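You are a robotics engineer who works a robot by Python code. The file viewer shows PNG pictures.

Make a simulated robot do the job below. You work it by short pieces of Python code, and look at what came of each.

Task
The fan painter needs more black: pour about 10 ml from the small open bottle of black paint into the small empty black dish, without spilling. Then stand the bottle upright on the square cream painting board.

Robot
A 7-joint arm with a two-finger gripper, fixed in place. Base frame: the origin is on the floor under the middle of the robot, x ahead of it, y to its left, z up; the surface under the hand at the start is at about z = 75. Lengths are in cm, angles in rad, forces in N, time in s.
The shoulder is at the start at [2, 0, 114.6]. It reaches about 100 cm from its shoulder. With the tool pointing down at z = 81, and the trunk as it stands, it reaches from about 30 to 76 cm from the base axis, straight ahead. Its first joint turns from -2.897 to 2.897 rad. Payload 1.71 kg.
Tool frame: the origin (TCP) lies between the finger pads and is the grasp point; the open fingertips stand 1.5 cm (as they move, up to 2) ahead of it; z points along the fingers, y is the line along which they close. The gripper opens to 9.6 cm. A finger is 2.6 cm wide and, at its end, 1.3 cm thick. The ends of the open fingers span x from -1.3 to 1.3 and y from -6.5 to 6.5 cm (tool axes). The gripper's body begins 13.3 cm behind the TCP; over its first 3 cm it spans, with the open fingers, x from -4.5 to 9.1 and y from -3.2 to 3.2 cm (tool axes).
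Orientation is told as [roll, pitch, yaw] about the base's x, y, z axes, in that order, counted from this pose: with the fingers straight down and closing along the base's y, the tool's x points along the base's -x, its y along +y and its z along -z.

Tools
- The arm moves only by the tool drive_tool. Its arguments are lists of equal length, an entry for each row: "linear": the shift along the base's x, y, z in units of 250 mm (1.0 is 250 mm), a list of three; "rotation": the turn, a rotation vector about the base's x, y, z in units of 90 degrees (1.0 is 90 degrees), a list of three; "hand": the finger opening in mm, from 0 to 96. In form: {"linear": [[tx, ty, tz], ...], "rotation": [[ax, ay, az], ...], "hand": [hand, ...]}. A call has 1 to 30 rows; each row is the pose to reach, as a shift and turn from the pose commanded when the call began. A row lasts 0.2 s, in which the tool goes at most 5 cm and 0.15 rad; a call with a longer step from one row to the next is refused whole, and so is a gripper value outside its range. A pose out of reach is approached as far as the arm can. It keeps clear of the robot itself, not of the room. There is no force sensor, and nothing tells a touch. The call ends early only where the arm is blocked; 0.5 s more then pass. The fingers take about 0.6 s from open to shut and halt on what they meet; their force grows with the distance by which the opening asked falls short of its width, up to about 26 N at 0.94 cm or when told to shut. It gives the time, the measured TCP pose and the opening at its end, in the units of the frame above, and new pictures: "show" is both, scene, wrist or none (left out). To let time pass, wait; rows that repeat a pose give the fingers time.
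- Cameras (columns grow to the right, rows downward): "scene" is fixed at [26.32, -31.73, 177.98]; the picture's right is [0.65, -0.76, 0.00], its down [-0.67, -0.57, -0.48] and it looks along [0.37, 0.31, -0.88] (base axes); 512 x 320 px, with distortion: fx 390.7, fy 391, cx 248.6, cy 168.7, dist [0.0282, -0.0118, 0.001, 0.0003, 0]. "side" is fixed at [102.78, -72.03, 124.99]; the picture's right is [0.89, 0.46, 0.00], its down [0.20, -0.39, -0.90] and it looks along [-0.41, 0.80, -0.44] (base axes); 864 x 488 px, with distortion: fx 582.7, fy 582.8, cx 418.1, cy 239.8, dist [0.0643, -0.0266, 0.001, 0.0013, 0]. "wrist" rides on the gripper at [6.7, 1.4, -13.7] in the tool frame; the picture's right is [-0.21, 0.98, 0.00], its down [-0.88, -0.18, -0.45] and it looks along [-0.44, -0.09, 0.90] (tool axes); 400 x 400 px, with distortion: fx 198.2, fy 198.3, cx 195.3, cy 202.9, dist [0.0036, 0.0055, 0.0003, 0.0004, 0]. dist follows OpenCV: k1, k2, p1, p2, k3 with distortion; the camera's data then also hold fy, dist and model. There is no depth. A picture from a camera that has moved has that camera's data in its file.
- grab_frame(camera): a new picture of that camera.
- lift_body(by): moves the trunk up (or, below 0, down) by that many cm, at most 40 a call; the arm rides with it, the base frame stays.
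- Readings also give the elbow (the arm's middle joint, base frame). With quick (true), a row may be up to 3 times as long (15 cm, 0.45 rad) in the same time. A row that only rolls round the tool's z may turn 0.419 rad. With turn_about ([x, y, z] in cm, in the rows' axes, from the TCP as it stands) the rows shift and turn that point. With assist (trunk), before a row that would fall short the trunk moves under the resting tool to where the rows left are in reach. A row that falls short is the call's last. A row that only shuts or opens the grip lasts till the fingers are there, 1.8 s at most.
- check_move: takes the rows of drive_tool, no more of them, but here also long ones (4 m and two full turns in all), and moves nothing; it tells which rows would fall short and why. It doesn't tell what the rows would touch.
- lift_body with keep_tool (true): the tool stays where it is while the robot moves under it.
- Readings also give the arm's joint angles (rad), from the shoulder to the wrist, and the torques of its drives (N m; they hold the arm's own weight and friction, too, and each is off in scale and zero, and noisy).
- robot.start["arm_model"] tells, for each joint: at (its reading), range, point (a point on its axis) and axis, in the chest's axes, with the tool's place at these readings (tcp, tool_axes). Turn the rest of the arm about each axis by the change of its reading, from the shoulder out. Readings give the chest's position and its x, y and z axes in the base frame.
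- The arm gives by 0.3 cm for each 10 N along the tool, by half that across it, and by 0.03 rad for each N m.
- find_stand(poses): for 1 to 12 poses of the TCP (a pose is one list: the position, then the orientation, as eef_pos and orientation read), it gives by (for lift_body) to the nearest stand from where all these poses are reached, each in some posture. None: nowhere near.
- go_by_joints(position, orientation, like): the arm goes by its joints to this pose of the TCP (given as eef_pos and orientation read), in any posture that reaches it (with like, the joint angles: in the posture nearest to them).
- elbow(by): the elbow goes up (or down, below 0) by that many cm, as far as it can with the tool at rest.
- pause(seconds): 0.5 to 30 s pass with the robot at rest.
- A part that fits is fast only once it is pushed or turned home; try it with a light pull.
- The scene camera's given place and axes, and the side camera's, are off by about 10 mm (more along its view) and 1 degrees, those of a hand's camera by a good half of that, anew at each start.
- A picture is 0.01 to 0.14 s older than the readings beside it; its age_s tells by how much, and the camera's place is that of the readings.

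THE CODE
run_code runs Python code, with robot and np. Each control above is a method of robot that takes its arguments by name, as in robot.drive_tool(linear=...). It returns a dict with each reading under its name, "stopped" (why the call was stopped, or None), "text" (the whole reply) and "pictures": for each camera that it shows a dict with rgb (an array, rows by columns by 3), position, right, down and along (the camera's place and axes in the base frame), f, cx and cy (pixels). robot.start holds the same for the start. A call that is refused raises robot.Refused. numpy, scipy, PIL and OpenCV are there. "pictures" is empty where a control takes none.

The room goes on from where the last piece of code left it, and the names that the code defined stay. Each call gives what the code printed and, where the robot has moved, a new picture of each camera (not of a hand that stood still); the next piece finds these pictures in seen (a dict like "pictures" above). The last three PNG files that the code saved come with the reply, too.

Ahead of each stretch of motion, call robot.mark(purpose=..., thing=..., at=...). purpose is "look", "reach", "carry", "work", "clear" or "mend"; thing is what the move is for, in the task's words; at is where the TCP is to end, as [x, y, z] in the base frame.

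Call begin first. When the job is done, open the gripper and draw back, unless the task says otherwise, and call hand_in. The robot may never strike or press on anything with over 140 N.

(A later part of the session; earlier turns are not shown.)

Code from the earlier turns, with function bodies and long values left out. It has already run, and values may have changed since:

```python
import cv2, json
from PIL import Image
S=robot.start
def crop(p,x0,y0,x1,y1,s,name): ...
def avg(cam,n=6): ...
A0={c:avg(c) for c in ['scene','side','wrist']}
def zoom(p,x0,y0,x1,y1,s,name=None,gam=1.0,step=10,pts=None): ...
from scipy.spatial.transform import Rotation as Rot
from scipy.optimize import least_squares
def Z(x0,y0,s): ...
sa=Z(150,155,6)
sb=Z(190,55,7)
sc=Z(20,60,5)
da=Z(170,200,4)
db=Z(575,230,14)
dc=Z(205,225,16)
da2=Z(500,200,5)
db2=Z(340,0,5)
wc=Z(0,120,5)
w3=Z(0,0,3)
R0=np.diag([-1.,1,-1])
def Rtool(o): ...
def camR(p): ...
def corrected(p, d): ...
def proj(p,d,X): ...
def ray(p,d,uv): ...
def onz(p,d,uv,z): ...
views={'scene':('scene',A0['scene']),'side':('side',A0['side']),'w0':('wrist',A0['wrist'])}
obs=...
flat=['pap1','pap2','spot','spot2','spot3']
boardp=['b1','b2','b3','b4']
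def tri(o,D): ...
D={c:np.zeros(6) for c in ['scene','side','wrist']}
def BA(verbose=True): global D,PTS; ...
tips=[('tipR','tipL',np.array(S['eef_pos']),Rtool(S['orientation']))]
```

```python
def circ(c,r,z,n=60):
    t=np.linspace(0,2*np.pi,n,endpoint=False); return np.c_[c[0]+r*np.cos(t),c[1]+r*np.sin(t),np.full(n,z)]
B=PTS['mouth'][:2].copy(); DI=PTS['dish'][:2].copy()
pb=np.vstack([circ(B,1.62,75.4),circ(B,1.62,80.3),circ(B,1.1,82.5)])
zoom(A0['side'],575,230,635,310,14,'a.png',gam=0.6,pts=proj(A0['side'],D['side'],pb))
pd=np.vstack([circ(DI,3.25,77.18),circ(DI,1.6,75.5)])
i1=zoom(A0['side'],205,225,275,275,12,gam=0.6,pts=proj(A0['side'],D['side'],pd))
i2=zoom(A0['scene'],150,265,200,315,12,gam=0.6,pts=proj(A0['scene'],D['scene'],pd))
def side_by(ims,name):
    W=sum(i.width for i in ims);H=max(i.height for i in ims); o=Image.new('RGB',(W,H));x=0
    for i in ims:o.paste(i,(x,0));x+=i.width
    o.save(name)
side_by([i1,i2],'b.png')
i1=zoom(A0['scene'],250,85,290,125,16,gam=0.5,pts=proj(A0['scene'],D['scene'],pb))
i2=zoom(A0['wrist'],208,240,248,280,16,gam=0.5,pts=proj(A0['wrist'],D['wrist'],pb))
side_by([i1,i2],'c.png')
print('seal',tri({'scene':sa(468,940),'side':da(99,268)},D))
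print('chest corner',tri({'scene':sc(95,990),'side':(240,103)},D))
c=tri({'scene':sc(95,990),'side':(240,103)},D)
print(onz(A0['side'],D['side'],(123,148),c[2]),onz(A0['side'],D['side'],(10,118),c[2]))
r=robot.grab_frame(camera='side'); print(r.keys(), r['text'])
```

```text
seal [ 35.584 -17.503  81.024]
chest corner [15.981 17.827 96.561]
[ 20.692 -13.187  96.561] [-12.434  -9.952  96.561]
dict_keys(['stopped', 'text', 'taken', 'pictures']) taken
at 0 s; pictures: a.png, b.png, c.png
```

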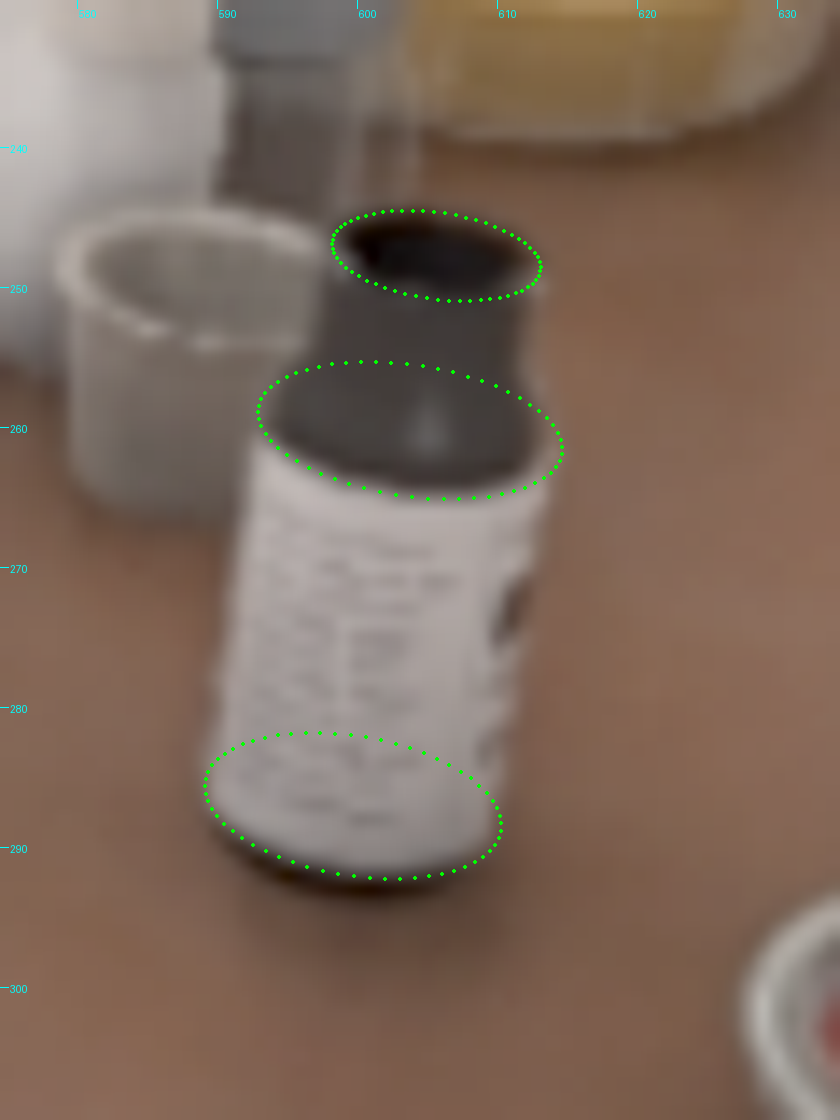

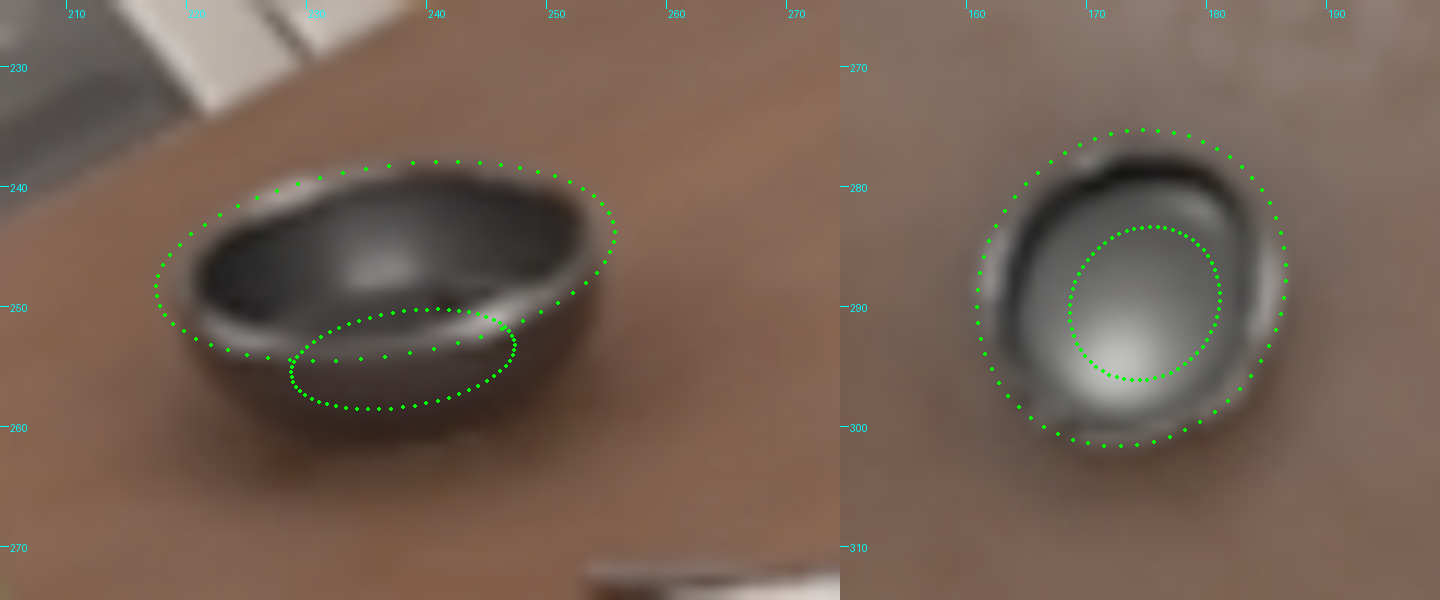

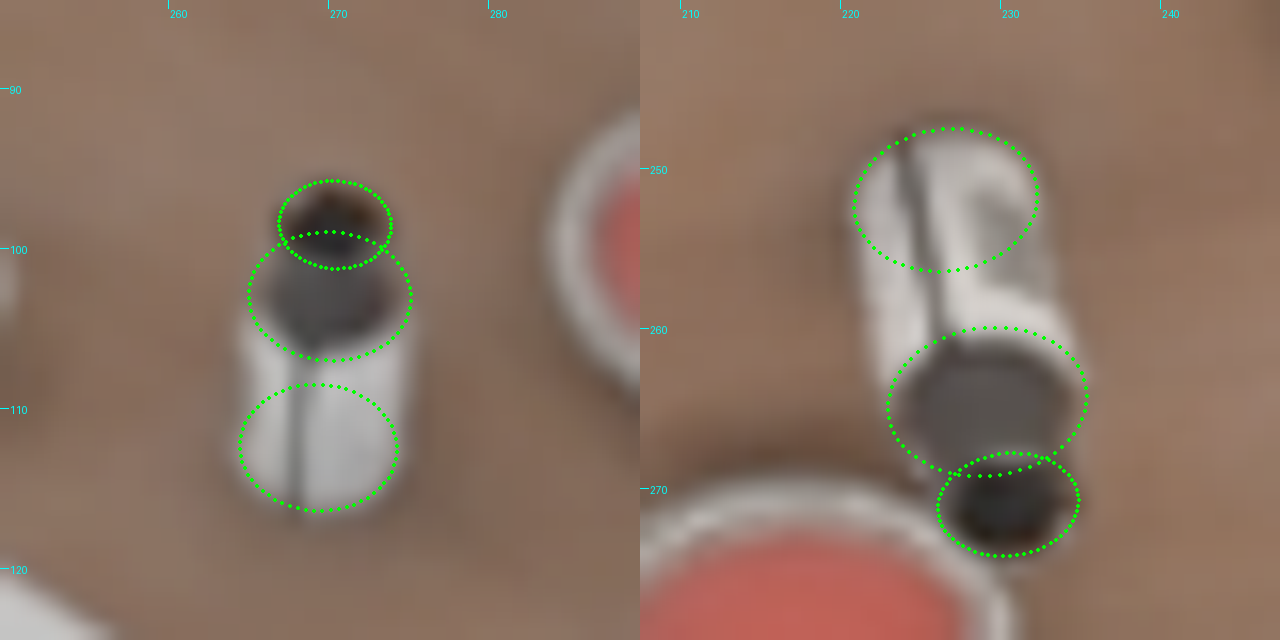

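```python
TZ=75.1
def Rz(a): return Rot.from_euler('z',a,degrees=True).as_matrix()
def Ry(a): return Rot.from_euler('y',a,degrees=True).as_matrix()
def Rg(psi,el): # tool azimuth psi, pointing el degrees below the horizontal (90 = down)
    return Rz(psi)@Ry(el-90)@R0
cmdP=np.array(S['eef_pos'],float); cmdR=Rtool(S['orientation'])
def rows(poses,P=None,R=None):
    P=cmdP if P is None else P; R=cmdR if R is None else R
    return dict(linear=[list(map(float,(p-P)/25)) for p,r,h in poses],
                rotation=[list(map(float,Rot.from_matrix(r@R.T).as_rotvec()/(np.pi/2))) for p,r,h in poses],
                hand=[float(h) for p,r,h in poses])
def pourpose(psi,tilt,al,lip,hg=3.8,rn=1.05):
    Rb=Rz(psi)@Ry(tilt)
    return np.array(lip)-Rb@np.array([rn,0,hg]), Rg(psi,al+tilt)
for al in (35,40):
  for psi,psb in ((80,10),(-80,-35)):
    G=np.r_[B,78.7]; Rr=Rg(9,al)
    pl=[(G-7*Rr[:,2],Rr,70),(G,Rr,70),(G+[-5,-1,10],Rr,25),(np.array([55,-3,92.]),Rg(psi/2,al),25)]
    for t,z in ((0,88),(30,84),(45,82),(60,80.5),(75,79.8),(90,79.7),(105,79.7),(60,80.5),(0,88)):
        p,r=pourpose(psi,t,al,np.r_[DI,z]); pl.append((p,r,25))
    pl+=[(np.array([73.4,-16.75,90]),Rg(psb,al),25),(np.array([73.4,-16.75,78.8]),Rg(psb,al),25)]
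    try:
        r=robot.check_move(**rows(pl)); print(al,psi,{k:v for k,v in r.items() if k not in('text',)}); print(r['text'])
    except Exception as e: print(al,psi,'ERR',e)
```

```text
35 80 {'stopped': None, 'every row is in reach': '', 'pictures': {}}
every row is in reach
35 -80 {'stopped': None, 'every row is in reach': '', 'pictures': {}}
every row is in reach
40 80 {'stopped': None, 'every row is in reach': '', 'pictures': {}}
every row is in reach
40 -80 {'stopped': None, 'would fall short': 'row 13 (row 13: joint 4 at its end (1 is at the shoulder); short by 3.8 cm and 0.785 rad; another posture of the arm reaches the last pose; with assist the robot looks for a place from which the rows are in reach)', 'pictures': {}}
would fall short: row 13 (row 13: joint 4 at its end (1 is at the shoulder); short by 3.8 cm and 0.785 rad; another posture of the arm reaches the last pose; with assist the robot looks for a place from which the rows are in reach)
at 0 s; pictures: scene, wrist, side
```

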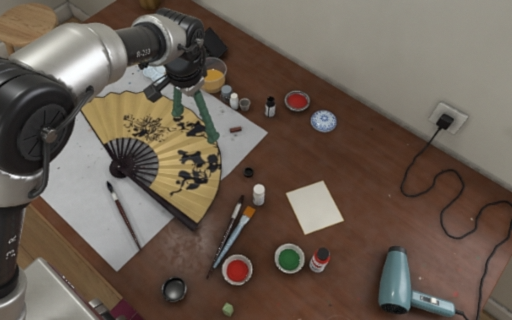

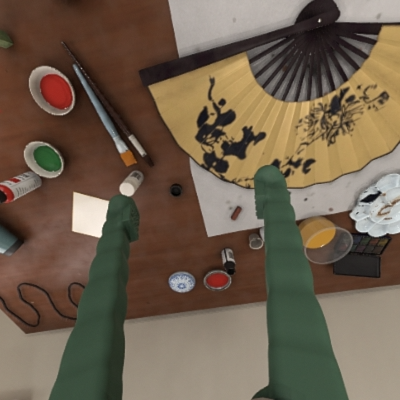

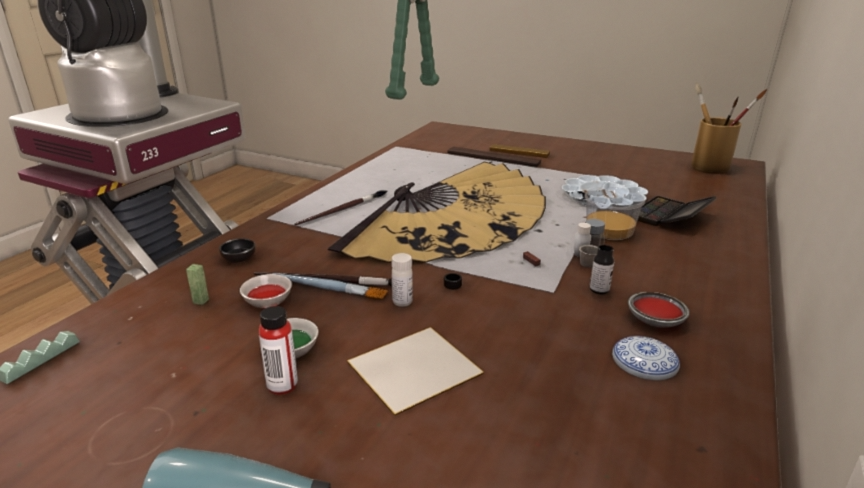

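```python
AM=S['arm_model']; q0=np.array(AM['at']); AX=np.array(AM['axis']); AX/=np.linalg.norm(AX,axis=1)[:,None]; PT=np.array(AM['point']); RNG=np.array(AM['range'])
CH=np.array(S['chest position']); CA=np.array(S['chest axes']).T
TA=np.array(AM['tool_axes']).T
def fk(q,dz=0):
    R=np.eye(3); t=np.zeros(3); ax=[];pt=[]
    for i in range(7):
        ax.append(CA@R@AX[i]); pt.append(CH+[0,0,dz]+CA@(R@PT[i]+t))
        Ri=Rot.from_rotvec(AX[i]*(q[i]-q0[i])).as_matrix()
        t=R@(PT[i]-Ri@PT[i])+t; R=R@Ri
    p=CH+[0,0,dz]+CA@(R@np.array(AM['tcp'])+t); Rt=CA@R@TA
    return p,Rt,np.array(ax),np.array(pt)
print(fk(q0)[:2])
def ik(q,p,R,dz=0):
    q=q.copy()
    for _ in range(60):
        a,b,ax,pt=fk(q,dz); e=np.r_[(p-a)/100,0.3*Rot.from_matrix(R@b.T).as_rotvec()]
        if np.linalg.norm(e)<1e-5:break
        J=np.vstack([np.cross(ax,(a-pt)/100).T,0.3*ax.T])
        q+=J.T@np.linalg.solve(J@J.T+1e-5*np.eye(6),e)
    return q
def interp(pl,ds=1.5,da=3):
    out=[]
    for (p0,r0,h0),(p1,r1,h1) in zip(pl[:-1],pl[1:]):
        rv=Rot.from_matrix(r1@r0.T).as_rotvec(); n=int(max(np.linalg.norm(p1-p0)/ds,np.degrees(np.linalg.norm(rv))/da))+1
        out.append([(p0+(p1-p0)*k/n,Rot.from_rotvec(rv*k/n).as_matrix()@r0,h1) for k in range(1,n+1)])
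    return out
def sim(pl,q,dz=0):
    for seg in interp(pl):
        m=0
        for p,r,h in seg:
            qn=ik(q,p,r,dz); m=max(m,np.abs(qn-q).max()); q=qn
        f=fk(q,dz); print(p.round(1),q.round(2),'maxstep %.2f'%m,'wrist',f[3][5].round(0),'elb',f[3][3].round(0))
    return q
for al,psi,psb in ((36,80,10),(36,95,10),(36,-80,-35)):
    print(al,psi)
    G=np.r_[B,78.7]; Rr=Rg(9,al)
    pl=[(cmdP,cmdR,96),(G-7*Rr[:,2],Rr,70),(G,Rr,70),(G+[-5,-1,10],Rr,25),(np.array([55,-3,92.]),Rg(psi/2,al),25)]
    for t,z in ((15,86),(30,84),(45,82),(60,80.5),(75,79.8),(90,79.7),(60,80.5),(15,86)):
        p,r=pourpose(psi,t,al,np.r_[DI,z]); pl.append((p,r,25))
    pl+=[(np.array([73.4,-16.75,90]),Rg(psb,al),25),(np.array([73.4,-16.75,78.8]),Rg(psb,al),25)]
    sim(pl,q0)
```

```text
(array([ 56.987,  12.116, 106.479]), array([[-1.   ,  0.   ,  0.015],
       [ 0.   ,  1.   , -0.   ],
       [-0.015, -0.   , -1.   ]]))
36 80
[85.5 13.3 82.8] [-0.23  1.29 -0.14  1.18 -0.18 -0.28  0.3 ] maxstep 0.07 wrist [65. 10. 98.] elb [ 41.   9. 122.]
[91.1 14.1 78.7] [-0.16  1.55 -0.02  0.68 -0.27 -0.03  0.29] maxstep 0.13 wrist [71. 11. 94.] elb [ 42.   7. 111.]
[86.1 13.1 88.7] [-0.21  1.18 -0.1   1.22 -0.23 -0.21  0.3 ] maxstep 0.10 wrist [ 66.  10. 104.] elb [ 40.   8. 126.]
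[55. -3. 92.] [ 0.42  0.8   0.01  2.19 -1.23 -0.88  0.18] maxstep 0.07 wrist [ 39. -16. 107.] elb [ 31. -13. 140.]
[30.5 -5.3 82.6] [ 0.5   0.91 -0.21  2.37 -1.84 -0.79 -0.27] maxstep 0.05 wrist [ 28. -21. 103.] elb [ 32. -17. 136.]
[30.4 -6.1 81.2] [ 0.37  0.85 -0.21  2.45 -1.58 -0.55 -0.37] maxstep 0.06 wrist [ 29. -16. 105.] elb [ 32. -12. 138.]
[30.3 -6.7 80.1] [ 0.13  0.83 -0.26  2.51 -1.15 -0.38 -0.59] maxstep 0.09 wrist [ 30. -11. 105.] elb [ 34.  -5. 139.]
[30.2 -7.1 79.5] [-0.22  0.89 -0.42  2.52 -0.81 -0.3  -0.66] maxstep 0.08 wrist [ 31.  -4. 105.] elb [ 35.   6. 137.]
[30.2 -7.2 79.8] [-0.53  0.96 -0.52  2.49 -0.62 -0.13 -0.59] maxstep 0.07 wrist [ 32.   2. 104.] elb [ 33.  16. 135.]
[30.2 -7.  80.8] [-0.74  1.05 -0.55  2.41 -0.52  0.12 -0.5 ] maxstep 0.05 wrist [ 33.   8. 102.] elb [ 30.  23. 132.]
[30.2 -7.1 79.5] [-0.22  0.88 -0.41  2.52 -0.8  -0.3  -0.68] maxstep 0.07 wrist [ 31.  -4. 105.] elb [ 35.   6. 137.]
[30.5 -5.3 82.6] [ 0.6   0.9  -0.1   2.37 -1.89 -0.7  -0.23] maxstep 0.10 wrist [ 28. -21. 103.] elb [ 30. -19. 136.]
[ 73.4 -16.8  90. ] [ 0.45  0.99  0.09  1.67 -0.89 -0.53  0.4 ] maxstep 0.05 wrist [ 53. -20. 105.] elb [ 34. -15. 133.]
[ 73.4 -16.8  78.8] [ 0.41  1.24  0.04  1.54 -0.78 -0.63  0.28] maxstep 0.03 wrist [ 53. -20.  94.] elb [ 38. -15. 124.]
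36 95
[85.5 13.3 82.8] [-0.23  1.29 -0.14  1.18 -0.18 -0.28  0.3 ] maxstep 0.07 wrist [65. 10. 98.] elb [ 41.   9. 122.]
[91.1 14.1 78.7] [-0.16  1.55 -0.02  0.68 -0.27 -0.03  0.29] maxstep 0.13 wrist [71. 11. 94.] elb [ 42.   7. 111.]
[86.1 13.1 88.7] [-0.21  1.18 -0.1   1.22 -0.23 -0.21  0.3 ] maxstep 0.10 wrist [ 66.  10. 104.] elb [ 40.   8. 126.]
[55. -3. 92.] [ 0.5   0.82  0.07  2.1  -1.45 -0.85  0.26] maxstep 0.07 wrist [ 41. -18. 107.] elb [ 30. -15. 139.]
[31.1 -5.3 82.6] [ 0.49  0.91 -0.14  2.25 -2.15 -0.76 -0.12] maxstep 0.05 wrist [ 32. -21. 103.] elb [ 32. -16. 136.]
[31.1 -6.1 81.2] [ 0.42  0.84 -0.1   2.36 -1.97 -0.46 -0.2 ] maxstep 0.05 wrist [ 32. -17. 105.] elb [ 31. -13. 139.]
[31.2 -6.7 80.1] [ 0.33  0.81 -0.02  2.46 -1.23 -0.17 -0.78] maxstep 0.24 wrist [ 32. -11. 105.] elb [ 32. -10. 139.]
[31.2 -7.1 79.5] [-0.22  0.88 -0.41  2.51 -0.76 -0.31 -0.97] maxstep 0.12 wrist [ 31.  -4. 105.] elb [ 35.   6. 137.]
[31.2 -7.2 79.8] [-0.61  1.   -0.59  2.53 -0.49 -0.27 -0.94] maxstep 0.07 wrist [ 30.   2. 104.] elb [ 33.  19. 133.]
[31.2 -7.1 80.8] [-0.91  1.14 -0.67  2.49 -0.31 -0.1  -0.86] maxstep 0.07 wrist [ 30.   8. 102.] elb [ 27.  28. 129.]
[31.2 -7.1 79.5] [-0.21  0.88 -0.4   2.51 -0.74 -0.3  -0.99] maxstep 0.09 wrist [ 31.  -4. 105.] elb [ 35.   6. 137.]
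[31.1 -5.3 82.6] [ 1.42  1.3   0.97  2.25 -0.85  0.65 -1.5 ] maxstep 0.29 wrist [ 32. -21. 103.] elb [ 11. -38. 123.]
[ 73.4 -16.8  90. ] [ 0.86  1.16  0.73  1.67 -0.2  -0.24 -0.71] maxstep 0.05 wrist [ 53. -20. 105.] elb [ 29. -27. 128.]
[ 73.4 -16.8  78.8] [ 0.85  1.41  0.72  1.54 -0.31 -0.31 -0.76] maxstep 0.03 wrist [ 53. -20.  94.] elb [ 30. -28. 118.]
36 -80
[85.5 13.3 82.8] [-0.23  1.29 -0.14  1.18 -0.18 -0.28  0.3 ] maxstep 0.07 wrist [65. 10. 98.] elb [ 41.   9. 122.]
[91.1 14.1 78.7] [-0.16  1.55 -0.02  0.68 -0.27 -0.03  0.29] maxstep 0.13 wrist [71. 11. 94.] elb [ 42.   7. 111.]
[86.1 13.1 88.7] [-0.21  1.18 -0.1   1.22 -0.23 -0.21  0.3 ] maxstep 0.10 wrist [ 66.  10. 104.] elb [ 40.   8. 126.]
[55. -3. 92.] [-0.85  0.95 -0.7   2.25  0.76 -0.45  0.43] maxstep 0.07 wrist [ 39.  10. 107.] elb [ 27.  24. 135.]
[30.5 -1.3 82.6] [-1.28  1.22 -0.84  2.48  1.4   0.21  0.69] maxstep 0.06 wrist [ 28.  15. 103.] elb [ 16.  36. 126.]
[30.4 -0.5 81.2] [-1.12  1.15 -0.86  2.54  1.95  0.41 -0.02] maxstep 0.30 wrist [ 29.  10. 105.] elb [ 21.  33. 128.]
[30.3  0.1 80.1] [-0.94  1.16 -0.89  2.56  1.97  0.71 -0.24] maxstep 0.07 wrist [ 30.   4. 105.] elb [ 27.  29. 128.]
[30.2  0.5 79.5] [-0.7   1.15 -0.87  2.53  1.85  0.93 -0.38] maxstep 0.05 wrist [ 31.  -2. 105.] elb [ 33.  22. 129.]
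[30.2  0.6 79.8] [-0.46  1.16 -0.84  2.45  1.67  1.12 -0.44] maxstep 0.05 wrist [ 32.  -9. 104.] elb [ 37.  14. 128.]
[30.2  0.4 80.8] [-0.25  1.19 -0.79  2.34  1.47  1.3  -0.45] maxstep 0.04 wrist [ 33. -14. 102.] elb [ 40.   7. 127.]
[30.2  0.5 79.5] [-0.7   1.14 -0.87  2.53  1.85  0.93 -0.38] maxstep 0.05 wrist [ 31.  -2. 105.] elb [ 33.  22. 129.]
[30.5 -1.3 82.6] [-0.95  0.99 -0.47  2.48  1.74 -0.22  0.31] maxstep 0.23 wrist [ 28.  15. 103.] elb [ 24.  28. 134.]
[ 73.4 -16.8  90. ] [-0.25  1.07 -0.51  1.68  0.53 -0.33  0.21] maxstep 0.06 wrist [ 56.  -5. 105.] elb [ 38.   8. 131.]
[ 73.4 -16.8  78.8] [-0.21  1.3  -0.45  1.55  0.56 -0.43  0.25] maxstep 0.03 wrist [56. -5. 94.] elb [ 41.   7. 122.]
at 0 s; pictures: none, as the robot has not moved
```

```python
from scipy.interpolate import PchipInterpolator, CubicSpline
AL=36.; cmdH=96.
def ease(n,acc=0.3):
    t=np.linspace(0,1,2001); v=np.minimum(1,np.minimum(t,1-t)/acc); v=0.5-0.5*np.cos(np.pi*v)
    s=np.cumsum(v); s=(s-s[0])/(s[-1]-s[0]); return np.interp(np.arange(1,n+1)/n,t,s)
def path(wps,n,acc=0.3,wrot=0.4):
    # wps: [x,y,z,psi,el,hand]
    W=np.array(wps,float); d=np.sqrt(np.sum(np.diff(W[:,:3],axis=0)**2,1)+wrot**2*np.sum(np.diff(W[:,3:5],axis=0)**2,1))
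    u=np.r_[0,np.cumsum(d)]; f=PchipInterpolator(u/u[-1],W)
    return [(w[:3],Rg(w[3],w[4]),w[5]) for w in f(ease(n,acc))]
def steps(pl):
    P=[cmdP]+[p[0] for p in pl]; R=[cmdR]+[p[1] for p in pl]
    return max(np.linalg.norm(a-b) for a,b in zip(P[1:],P[:-1])), max(Rot.from_matrix(a@b.T).magnitude() for a,b in zip(R[1:],R[:-1]))
LOG=[]
def go(pl,show=None):
    global cmdP,cmdR,cmdH,last
    kw=rows(pl)
    if show: kw['show']=show
    r=robot.drive_tool(**kw); last=r; LOG.append(r)
    cmdP,cmdR,cmdH=np.array(pl[-1][0]),pl[-1][1],pl[-1][2]
    e=Rot.from_matrix(Rtool(r['orientation'])@cmdR.T).as_rotvec()
    print('t',r['time'],'stopped',r['stopped'],'pos',r['eef_pos'],'err',np.array(r['eef_pos'])-cmdP,'roterr',e,'w',r['width'],'q',r['joint angles'])
    return r
G=np.r_[B,78.7]; PSG=9.
pre=G-7*Rg(PSG,AL)[:,2]
pl=path([[*cmdP,0,90,96],[74,12.3,93.5,5,57,75],[*pre,PSG,AL,60]],14)
print(steps(pl),robot.check_move(**rows(pl))['text'])
robot.mark(purpose='reach',thing='small open bottle of black paint',at=[float(v) for v in G])
r=go(pl); print(r['text'])
A1={c:avg(c) for c in ['scene','side','wrist']}; r1=r
zoom(A1['wrist'],100,130,300,330,6,'a.png',pts=proj(A1['wrist'],D['wrist'],np.vstack([circ(B,1.58,75.4),circ(B,1.58,80.3),circ(B,1.1,82.5)])))
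zoom(A1['side'],470,170,660,320,6,'b.png')
zoom(A1['scene'],190,60,320,170,8,'c.png')
```

```text
(np.float64(3.716898576461105), 0.105443482759672) every row is in reach
t 3.3 stopped None pos [85.64, 13.16, 82.52] err [ 0.17  -0.103 -0.294] roterr [ 0.002  0.004 -0.   ] w 6.02 q [-0.257, 1.248, -0.171, 1.276, -0.169, -0.339, 0.319]
time: 3.3
eef_pos: [85.64, 13.16, 82.52]
orientation: [0.005, -0.939, 0.153]
width: 6.02
joint angles: [-0.257, 1.248, -0.171, 1.276, -0.169, -0.339, 0.319]
joint torques: [0.04, -29.92, -4.57, -8.11, 0.25, -0.95, 0.18]
elbow: [40.22, 9.49, 123.76]
joints allow a turn about the tool's z of: [5.411, -5.411]
trunk travel left (down, up): [-22.5, 16.1]
chest position: [1.92, 0.13, 114.37]
chest axes: [[0.9999, 0.0, -0.0168], [0.0, 1.0, 0.0], [0.0168, 0.0, 0.9999]]
scene 0.6639072140477682
side 0.6671527611138792
wrist 5.8126336451179945
at 3 s; pictures: scene, wrist, side, a.png, b.png, c.png
```

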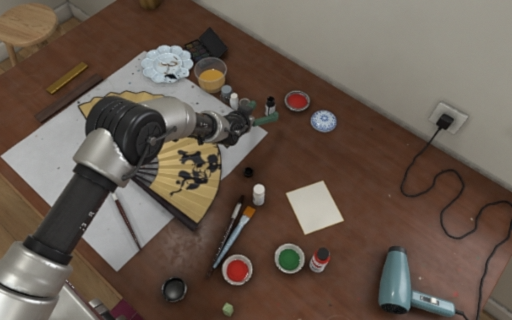

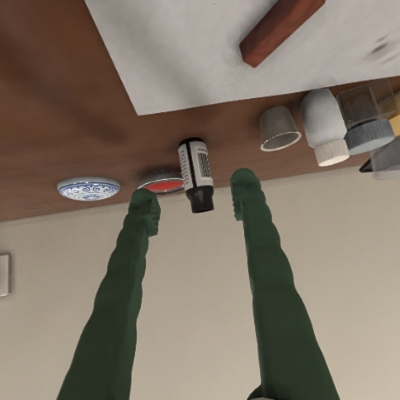

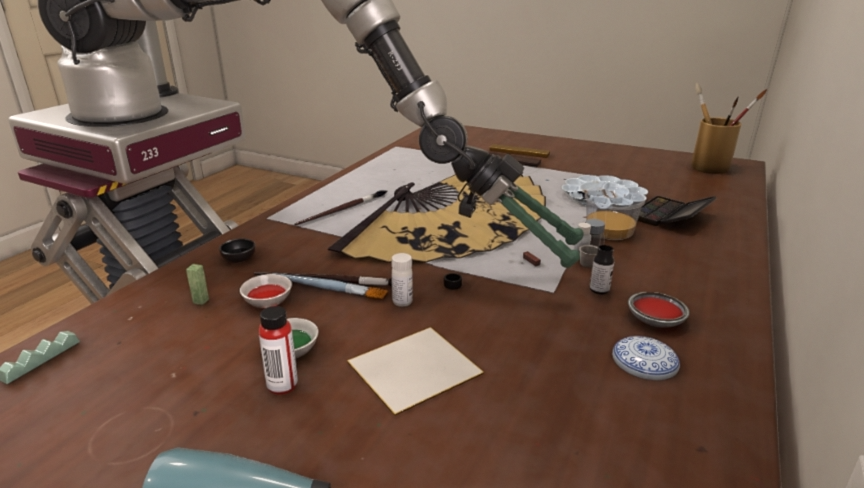

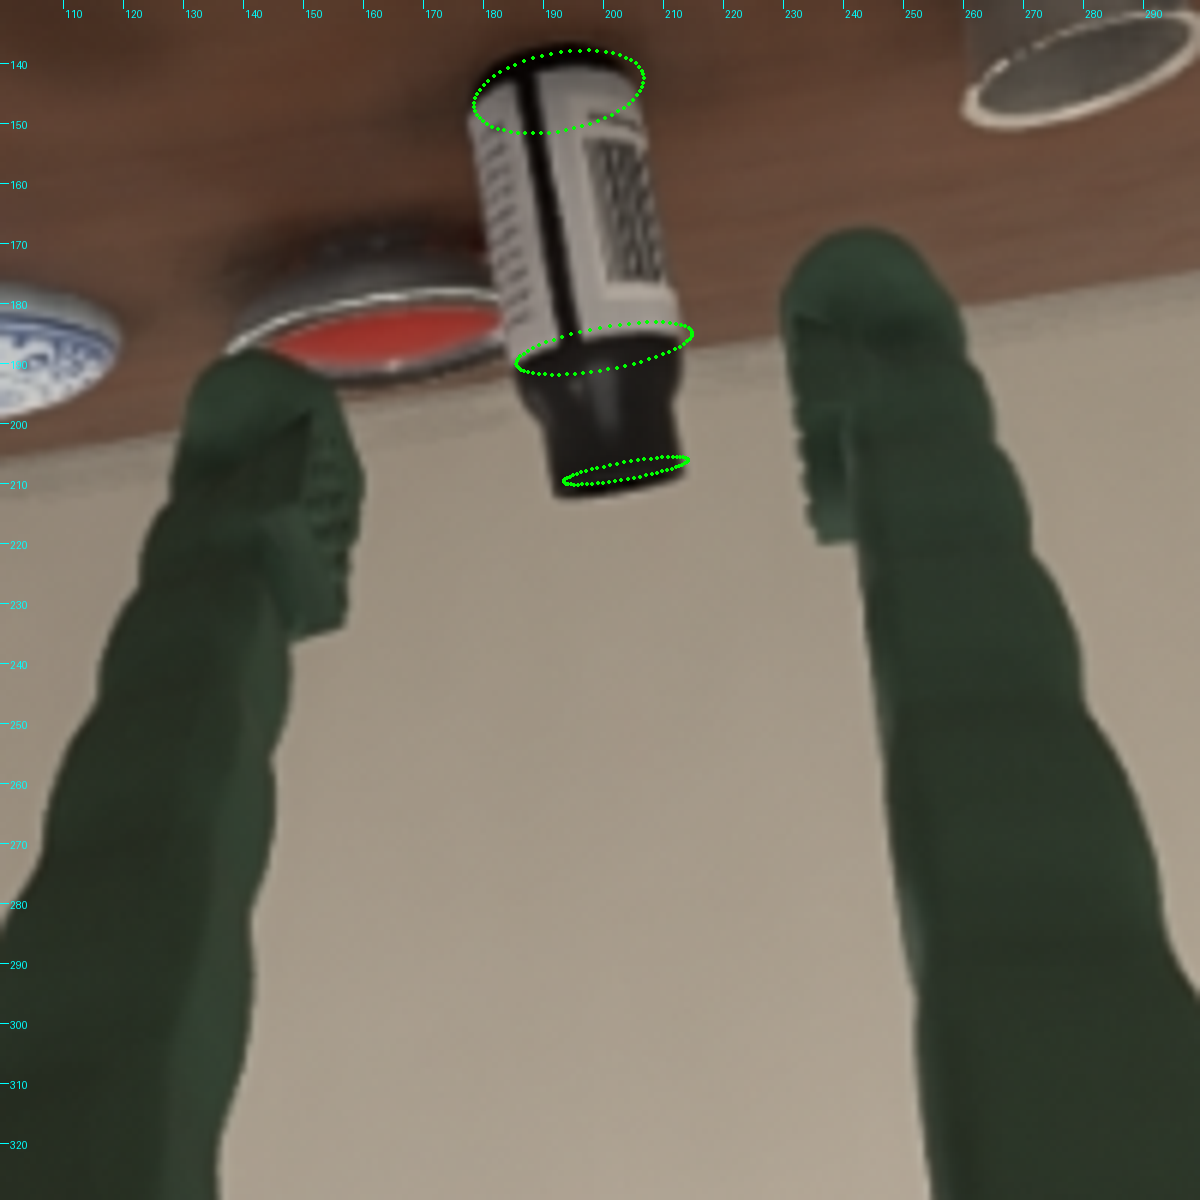

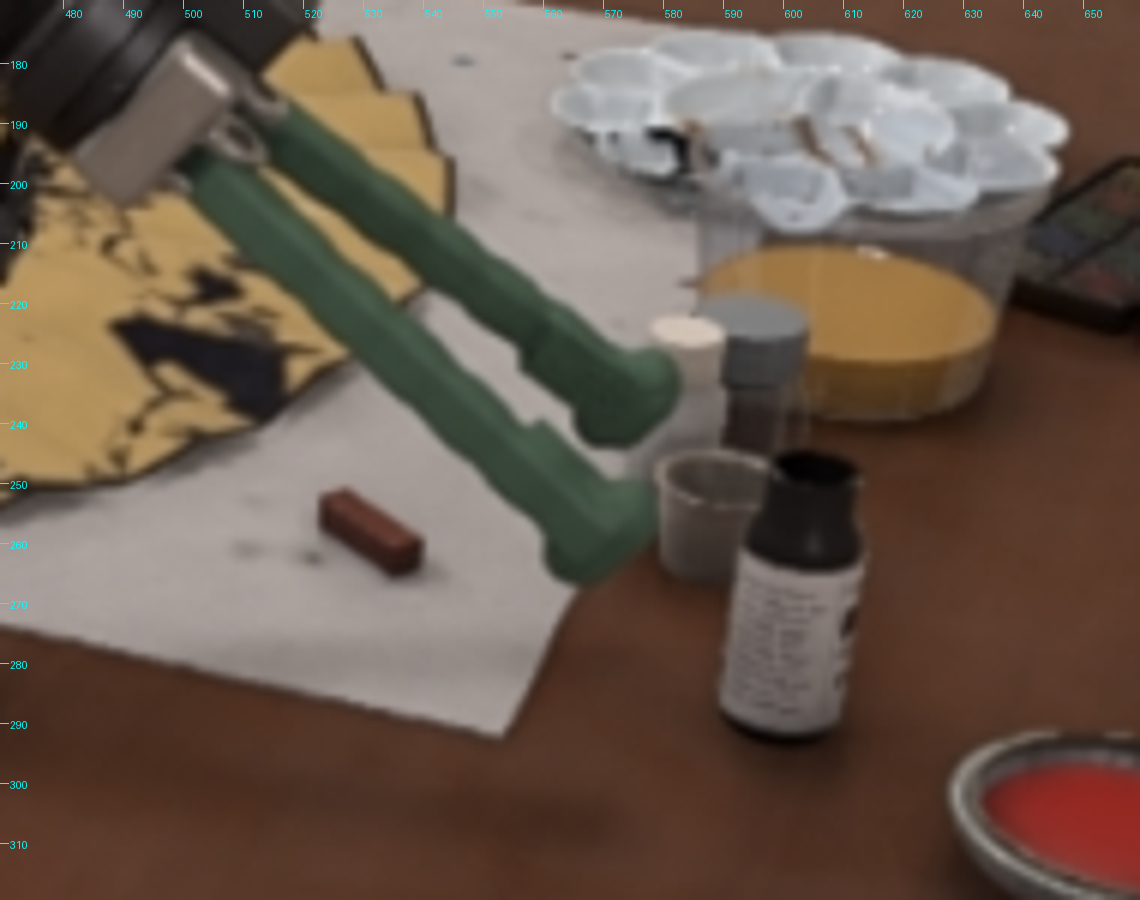

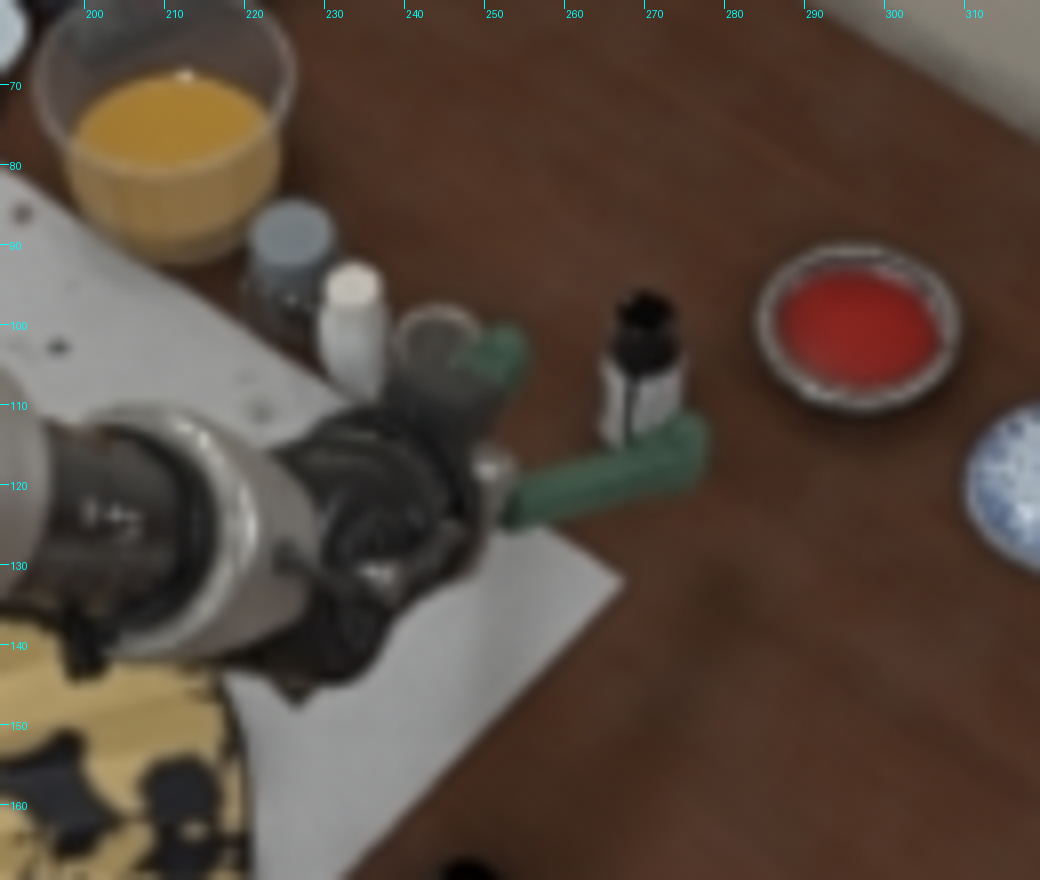

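```python
A1['wrist']=avg('wrist',20)
w1z=Z(100,130,6); d1=Z(470,170,6); s1=Z(190,60,8)
views['w1']=('wrist',A1['wrist'])
zoom(A1['wrist'],165,125,235,220,12,'a.png',gam=0.6,step=5)
zoom(A1['wrist'],120,90,400,220,5,'b.png',gam=0.8)
zoom(A1['wrist'],0,130,200,230,7,'c.png',gam=0.8)
for n in ['pap1','cup','lid','fardish','mouth','spot']: print(n,proj(A1['wrist'],D['wrist'],PTS[n]))
```

```text
wrist 5.231867727701409
pap1 [[138.201 112.959]]
cup [[279.975 139.881]]
lid [[ 91.649 195.849]]
fardish [[165.571 184.299]]
mouth [[203.802 208.024]]
spot [[264.431 -22.855]]
at 3 s; pictures: a.png, b.png, c.png
```

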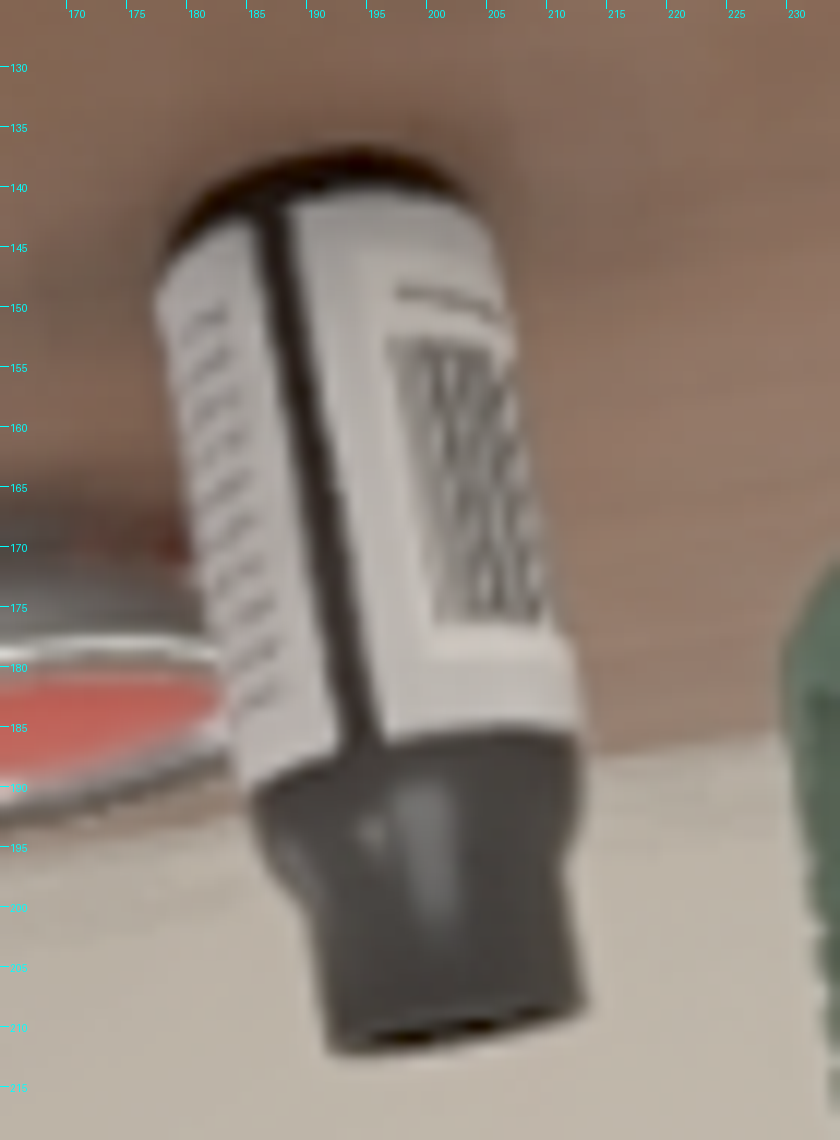

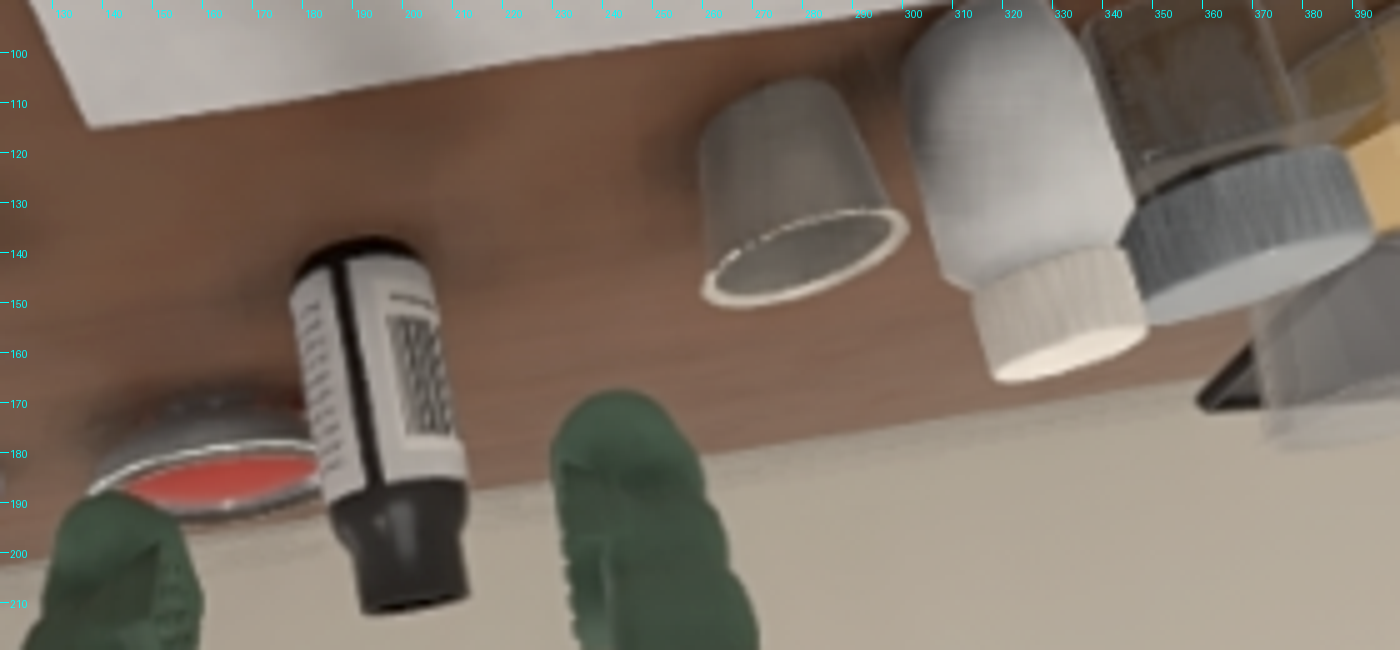

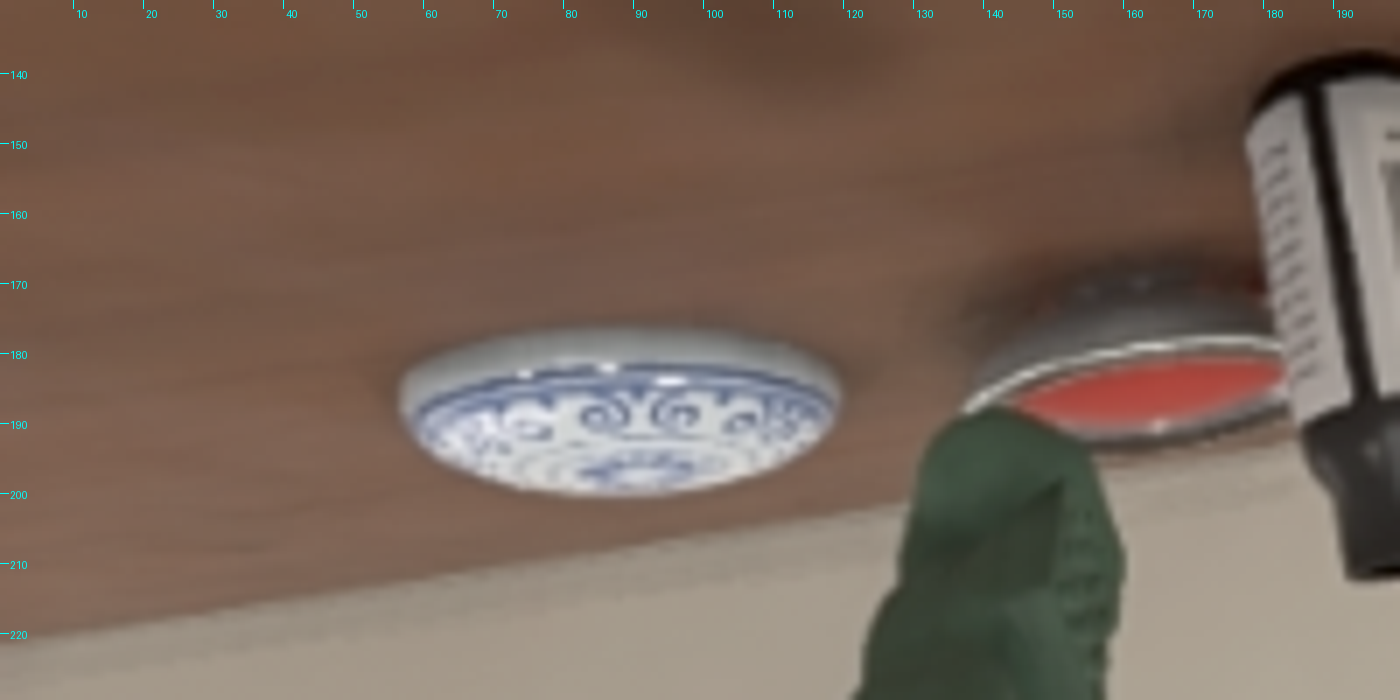

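```python
wa=Z(165,125,12); wb=Z(120,90,5); wcc=Z(0,130,7)
obs['mouth']['w1']=wa(459,1029); obs['pap1']['w1']=wb(87,130); obs['cup']['w1']=wb(804,256); obs['lid']['w1']=wcc(640,471)
obs['tipR1']={'side':d1(603,535),'scene':s1(683,452)}
obs['tipL1']={'side':d1(630,398),'scene':s1(497,360)}
obs['wcap']={'scene':sb(309,284),'side':da2(423,126),'w1':wb(1071,347)}
tips=tips[:1]+[('tipR1','tipL1',np.array(r1['eef_pos']),Rtool(r1['orientation']))]
BA()
B=PTS['mouth'][:2].copy(); DI=PTS['dish'][:2].copy()
# silhouette points -> (r,z) about the axis
def rz(p,d,uv,c):
    C,v=ray(p,d,uv); h=v[:2]; t=((c-C[:2])@h)/(h@h); X=C+t*v
    return np.cross(h/np.linalg.norm(h),X[:2]-c), X[2]
for X,Y in [(157,300),(195,540),(243,795),(262,850),(285,885),(303,910),(312,960),(327,1048),(490,230),(535,460),(583,730),(582,800),(570,840),(563,865),(572,920),(590,1008)]:
    print(X,Y,np.round(rz(A1['wrist'],D['wrist'],wa(X,Y),B),2))
```

```text
{'scene': array([ 0.229, -0.121, -0.716,  0.009, -0.002, -0.003]), 'side': array([-0.519,  0.067,  1.314, -0.008,  0.004,  0.009]), 'wrist': array([-0.036, -0.041,  0.144, -0.011, -0.003, -0.   ])} [75.292 75.342] 14.130592558388432
b1 [71.278 -7.687 75.337]
b2 [ 81.83  -13.701  75.352]
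b3 [ 75.202 -25.566  75.339]
b4 [ 64.651 -19.646  75.34 ]
white [64.264 -3.236 82.96 ]
redcap [ 59.813 -27.046  85.895]
reddish [ 44.813 -12.071  77.505]
greendish [ 55.995 -20.674  77.387]
dish [30.924 -3.156 77.338]
cap [69.19   4.911 76.637]
pap1 [84.746  9.71  75.287]
pap2 [24.312 12.154 75.296]
lid [99.858 -1.21  76.904]
fardish [99.904  9.856 76.878]
mouth [90.945 14.056 82.692]
cup [87.396 21.925 77.939]
spot [77.112 16.984 75.303]
pivot [44.963 34.779 77.907]
btail [38.264 -7.488 75.851]
fanc [47.53   5.166 76.32 ]
spot2 [33.43  49.827 75.307]
spot3 [69.693 59.188 75.273]
tipR [ 58.71    6.169 105.297]
tipL [ 58.692  17.68  105.281]
tipR1 [86.762  9.056 82.161]
tipL1 [85.491 17.326 82.139]
wcap [85.481 24.766 80.995]
157 300 [-1.57 75.65]
195 540 [-1.58 77.96]
243 795 [-1.53 80.35]
262 850 [-1.44 80.86]
285 885 [-1.29 81.2 ]
303 910 [-1.17 81.45]
312 960 [-1.17 81.9 ]
327 1048 [-1.17 82.68]
490 230 [ 1.54 75.57]
535 460 [ 1.55 77.8 ]
583 730 [ 1.52 80.31]
582 800 [ 1.4  80.92]
570 840 [ 1.23 81.25]
563 865 [ 1.13 81.46]
572 920 [ 1.12 81.95]
590 1008 [ 1.13 82.73]
at 3 s; pictures: none, as the robot has not moved
```

```python
G=np.r_[B,78.9]; off=np.array([-0.15,0.1,0.27])
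Gc=G+off
pl=path([[*cmdP,PSG,AL,60],[*Gc,PSG,AL,48]],6,acc=0.4)
pl+=[(Gc,Rg(PSG,AL),40),(Gc,Rg(PSG,AL),33),(Gc,Rg(PSG,AL),22)]
print(steps(pl),robot.check_move(**rows(pl))['text'])
robot.mark(purpose='reach',thing='small open bottle of black paint',at=[float(v) for v in G])
r=go(pl); r2=r
A2={c:avg(c,10) for c in ['scene','side','wrist']}
pb=np.vstack([circ(B,1.56,75.65),circ(B,1.54,80.35),circ(B,1.15,82.7)])
zoom(A2['wrist'],120,120,280,300,6,'a.png',gam=0.7,pts=proj(A2['wrist'],D['wrist'],pb))
zoom(A2['side'],470,190,660,320,6,'b.png',pts=proj(A2['side'],D['side'],pb))
```

```text
(np.float64(1.7932283823521566), 0.0) every row is in reach
t 6.4 stopped None pos [90.79, 14.21, 79.01] err [-0.005  0.054 -0.16 ] roterr [ 0.007  0.004 -0.   ] w 2.82 q [-0.204, 1.445, -0.103, 0.888, -0.225, -0.152, 0.33]
scene 0.7062550416374296
side 0.7104376238659637
wrist 5.594504236628567
at 6 s; pictures: scene, wrist, side, a.png, b.png
```

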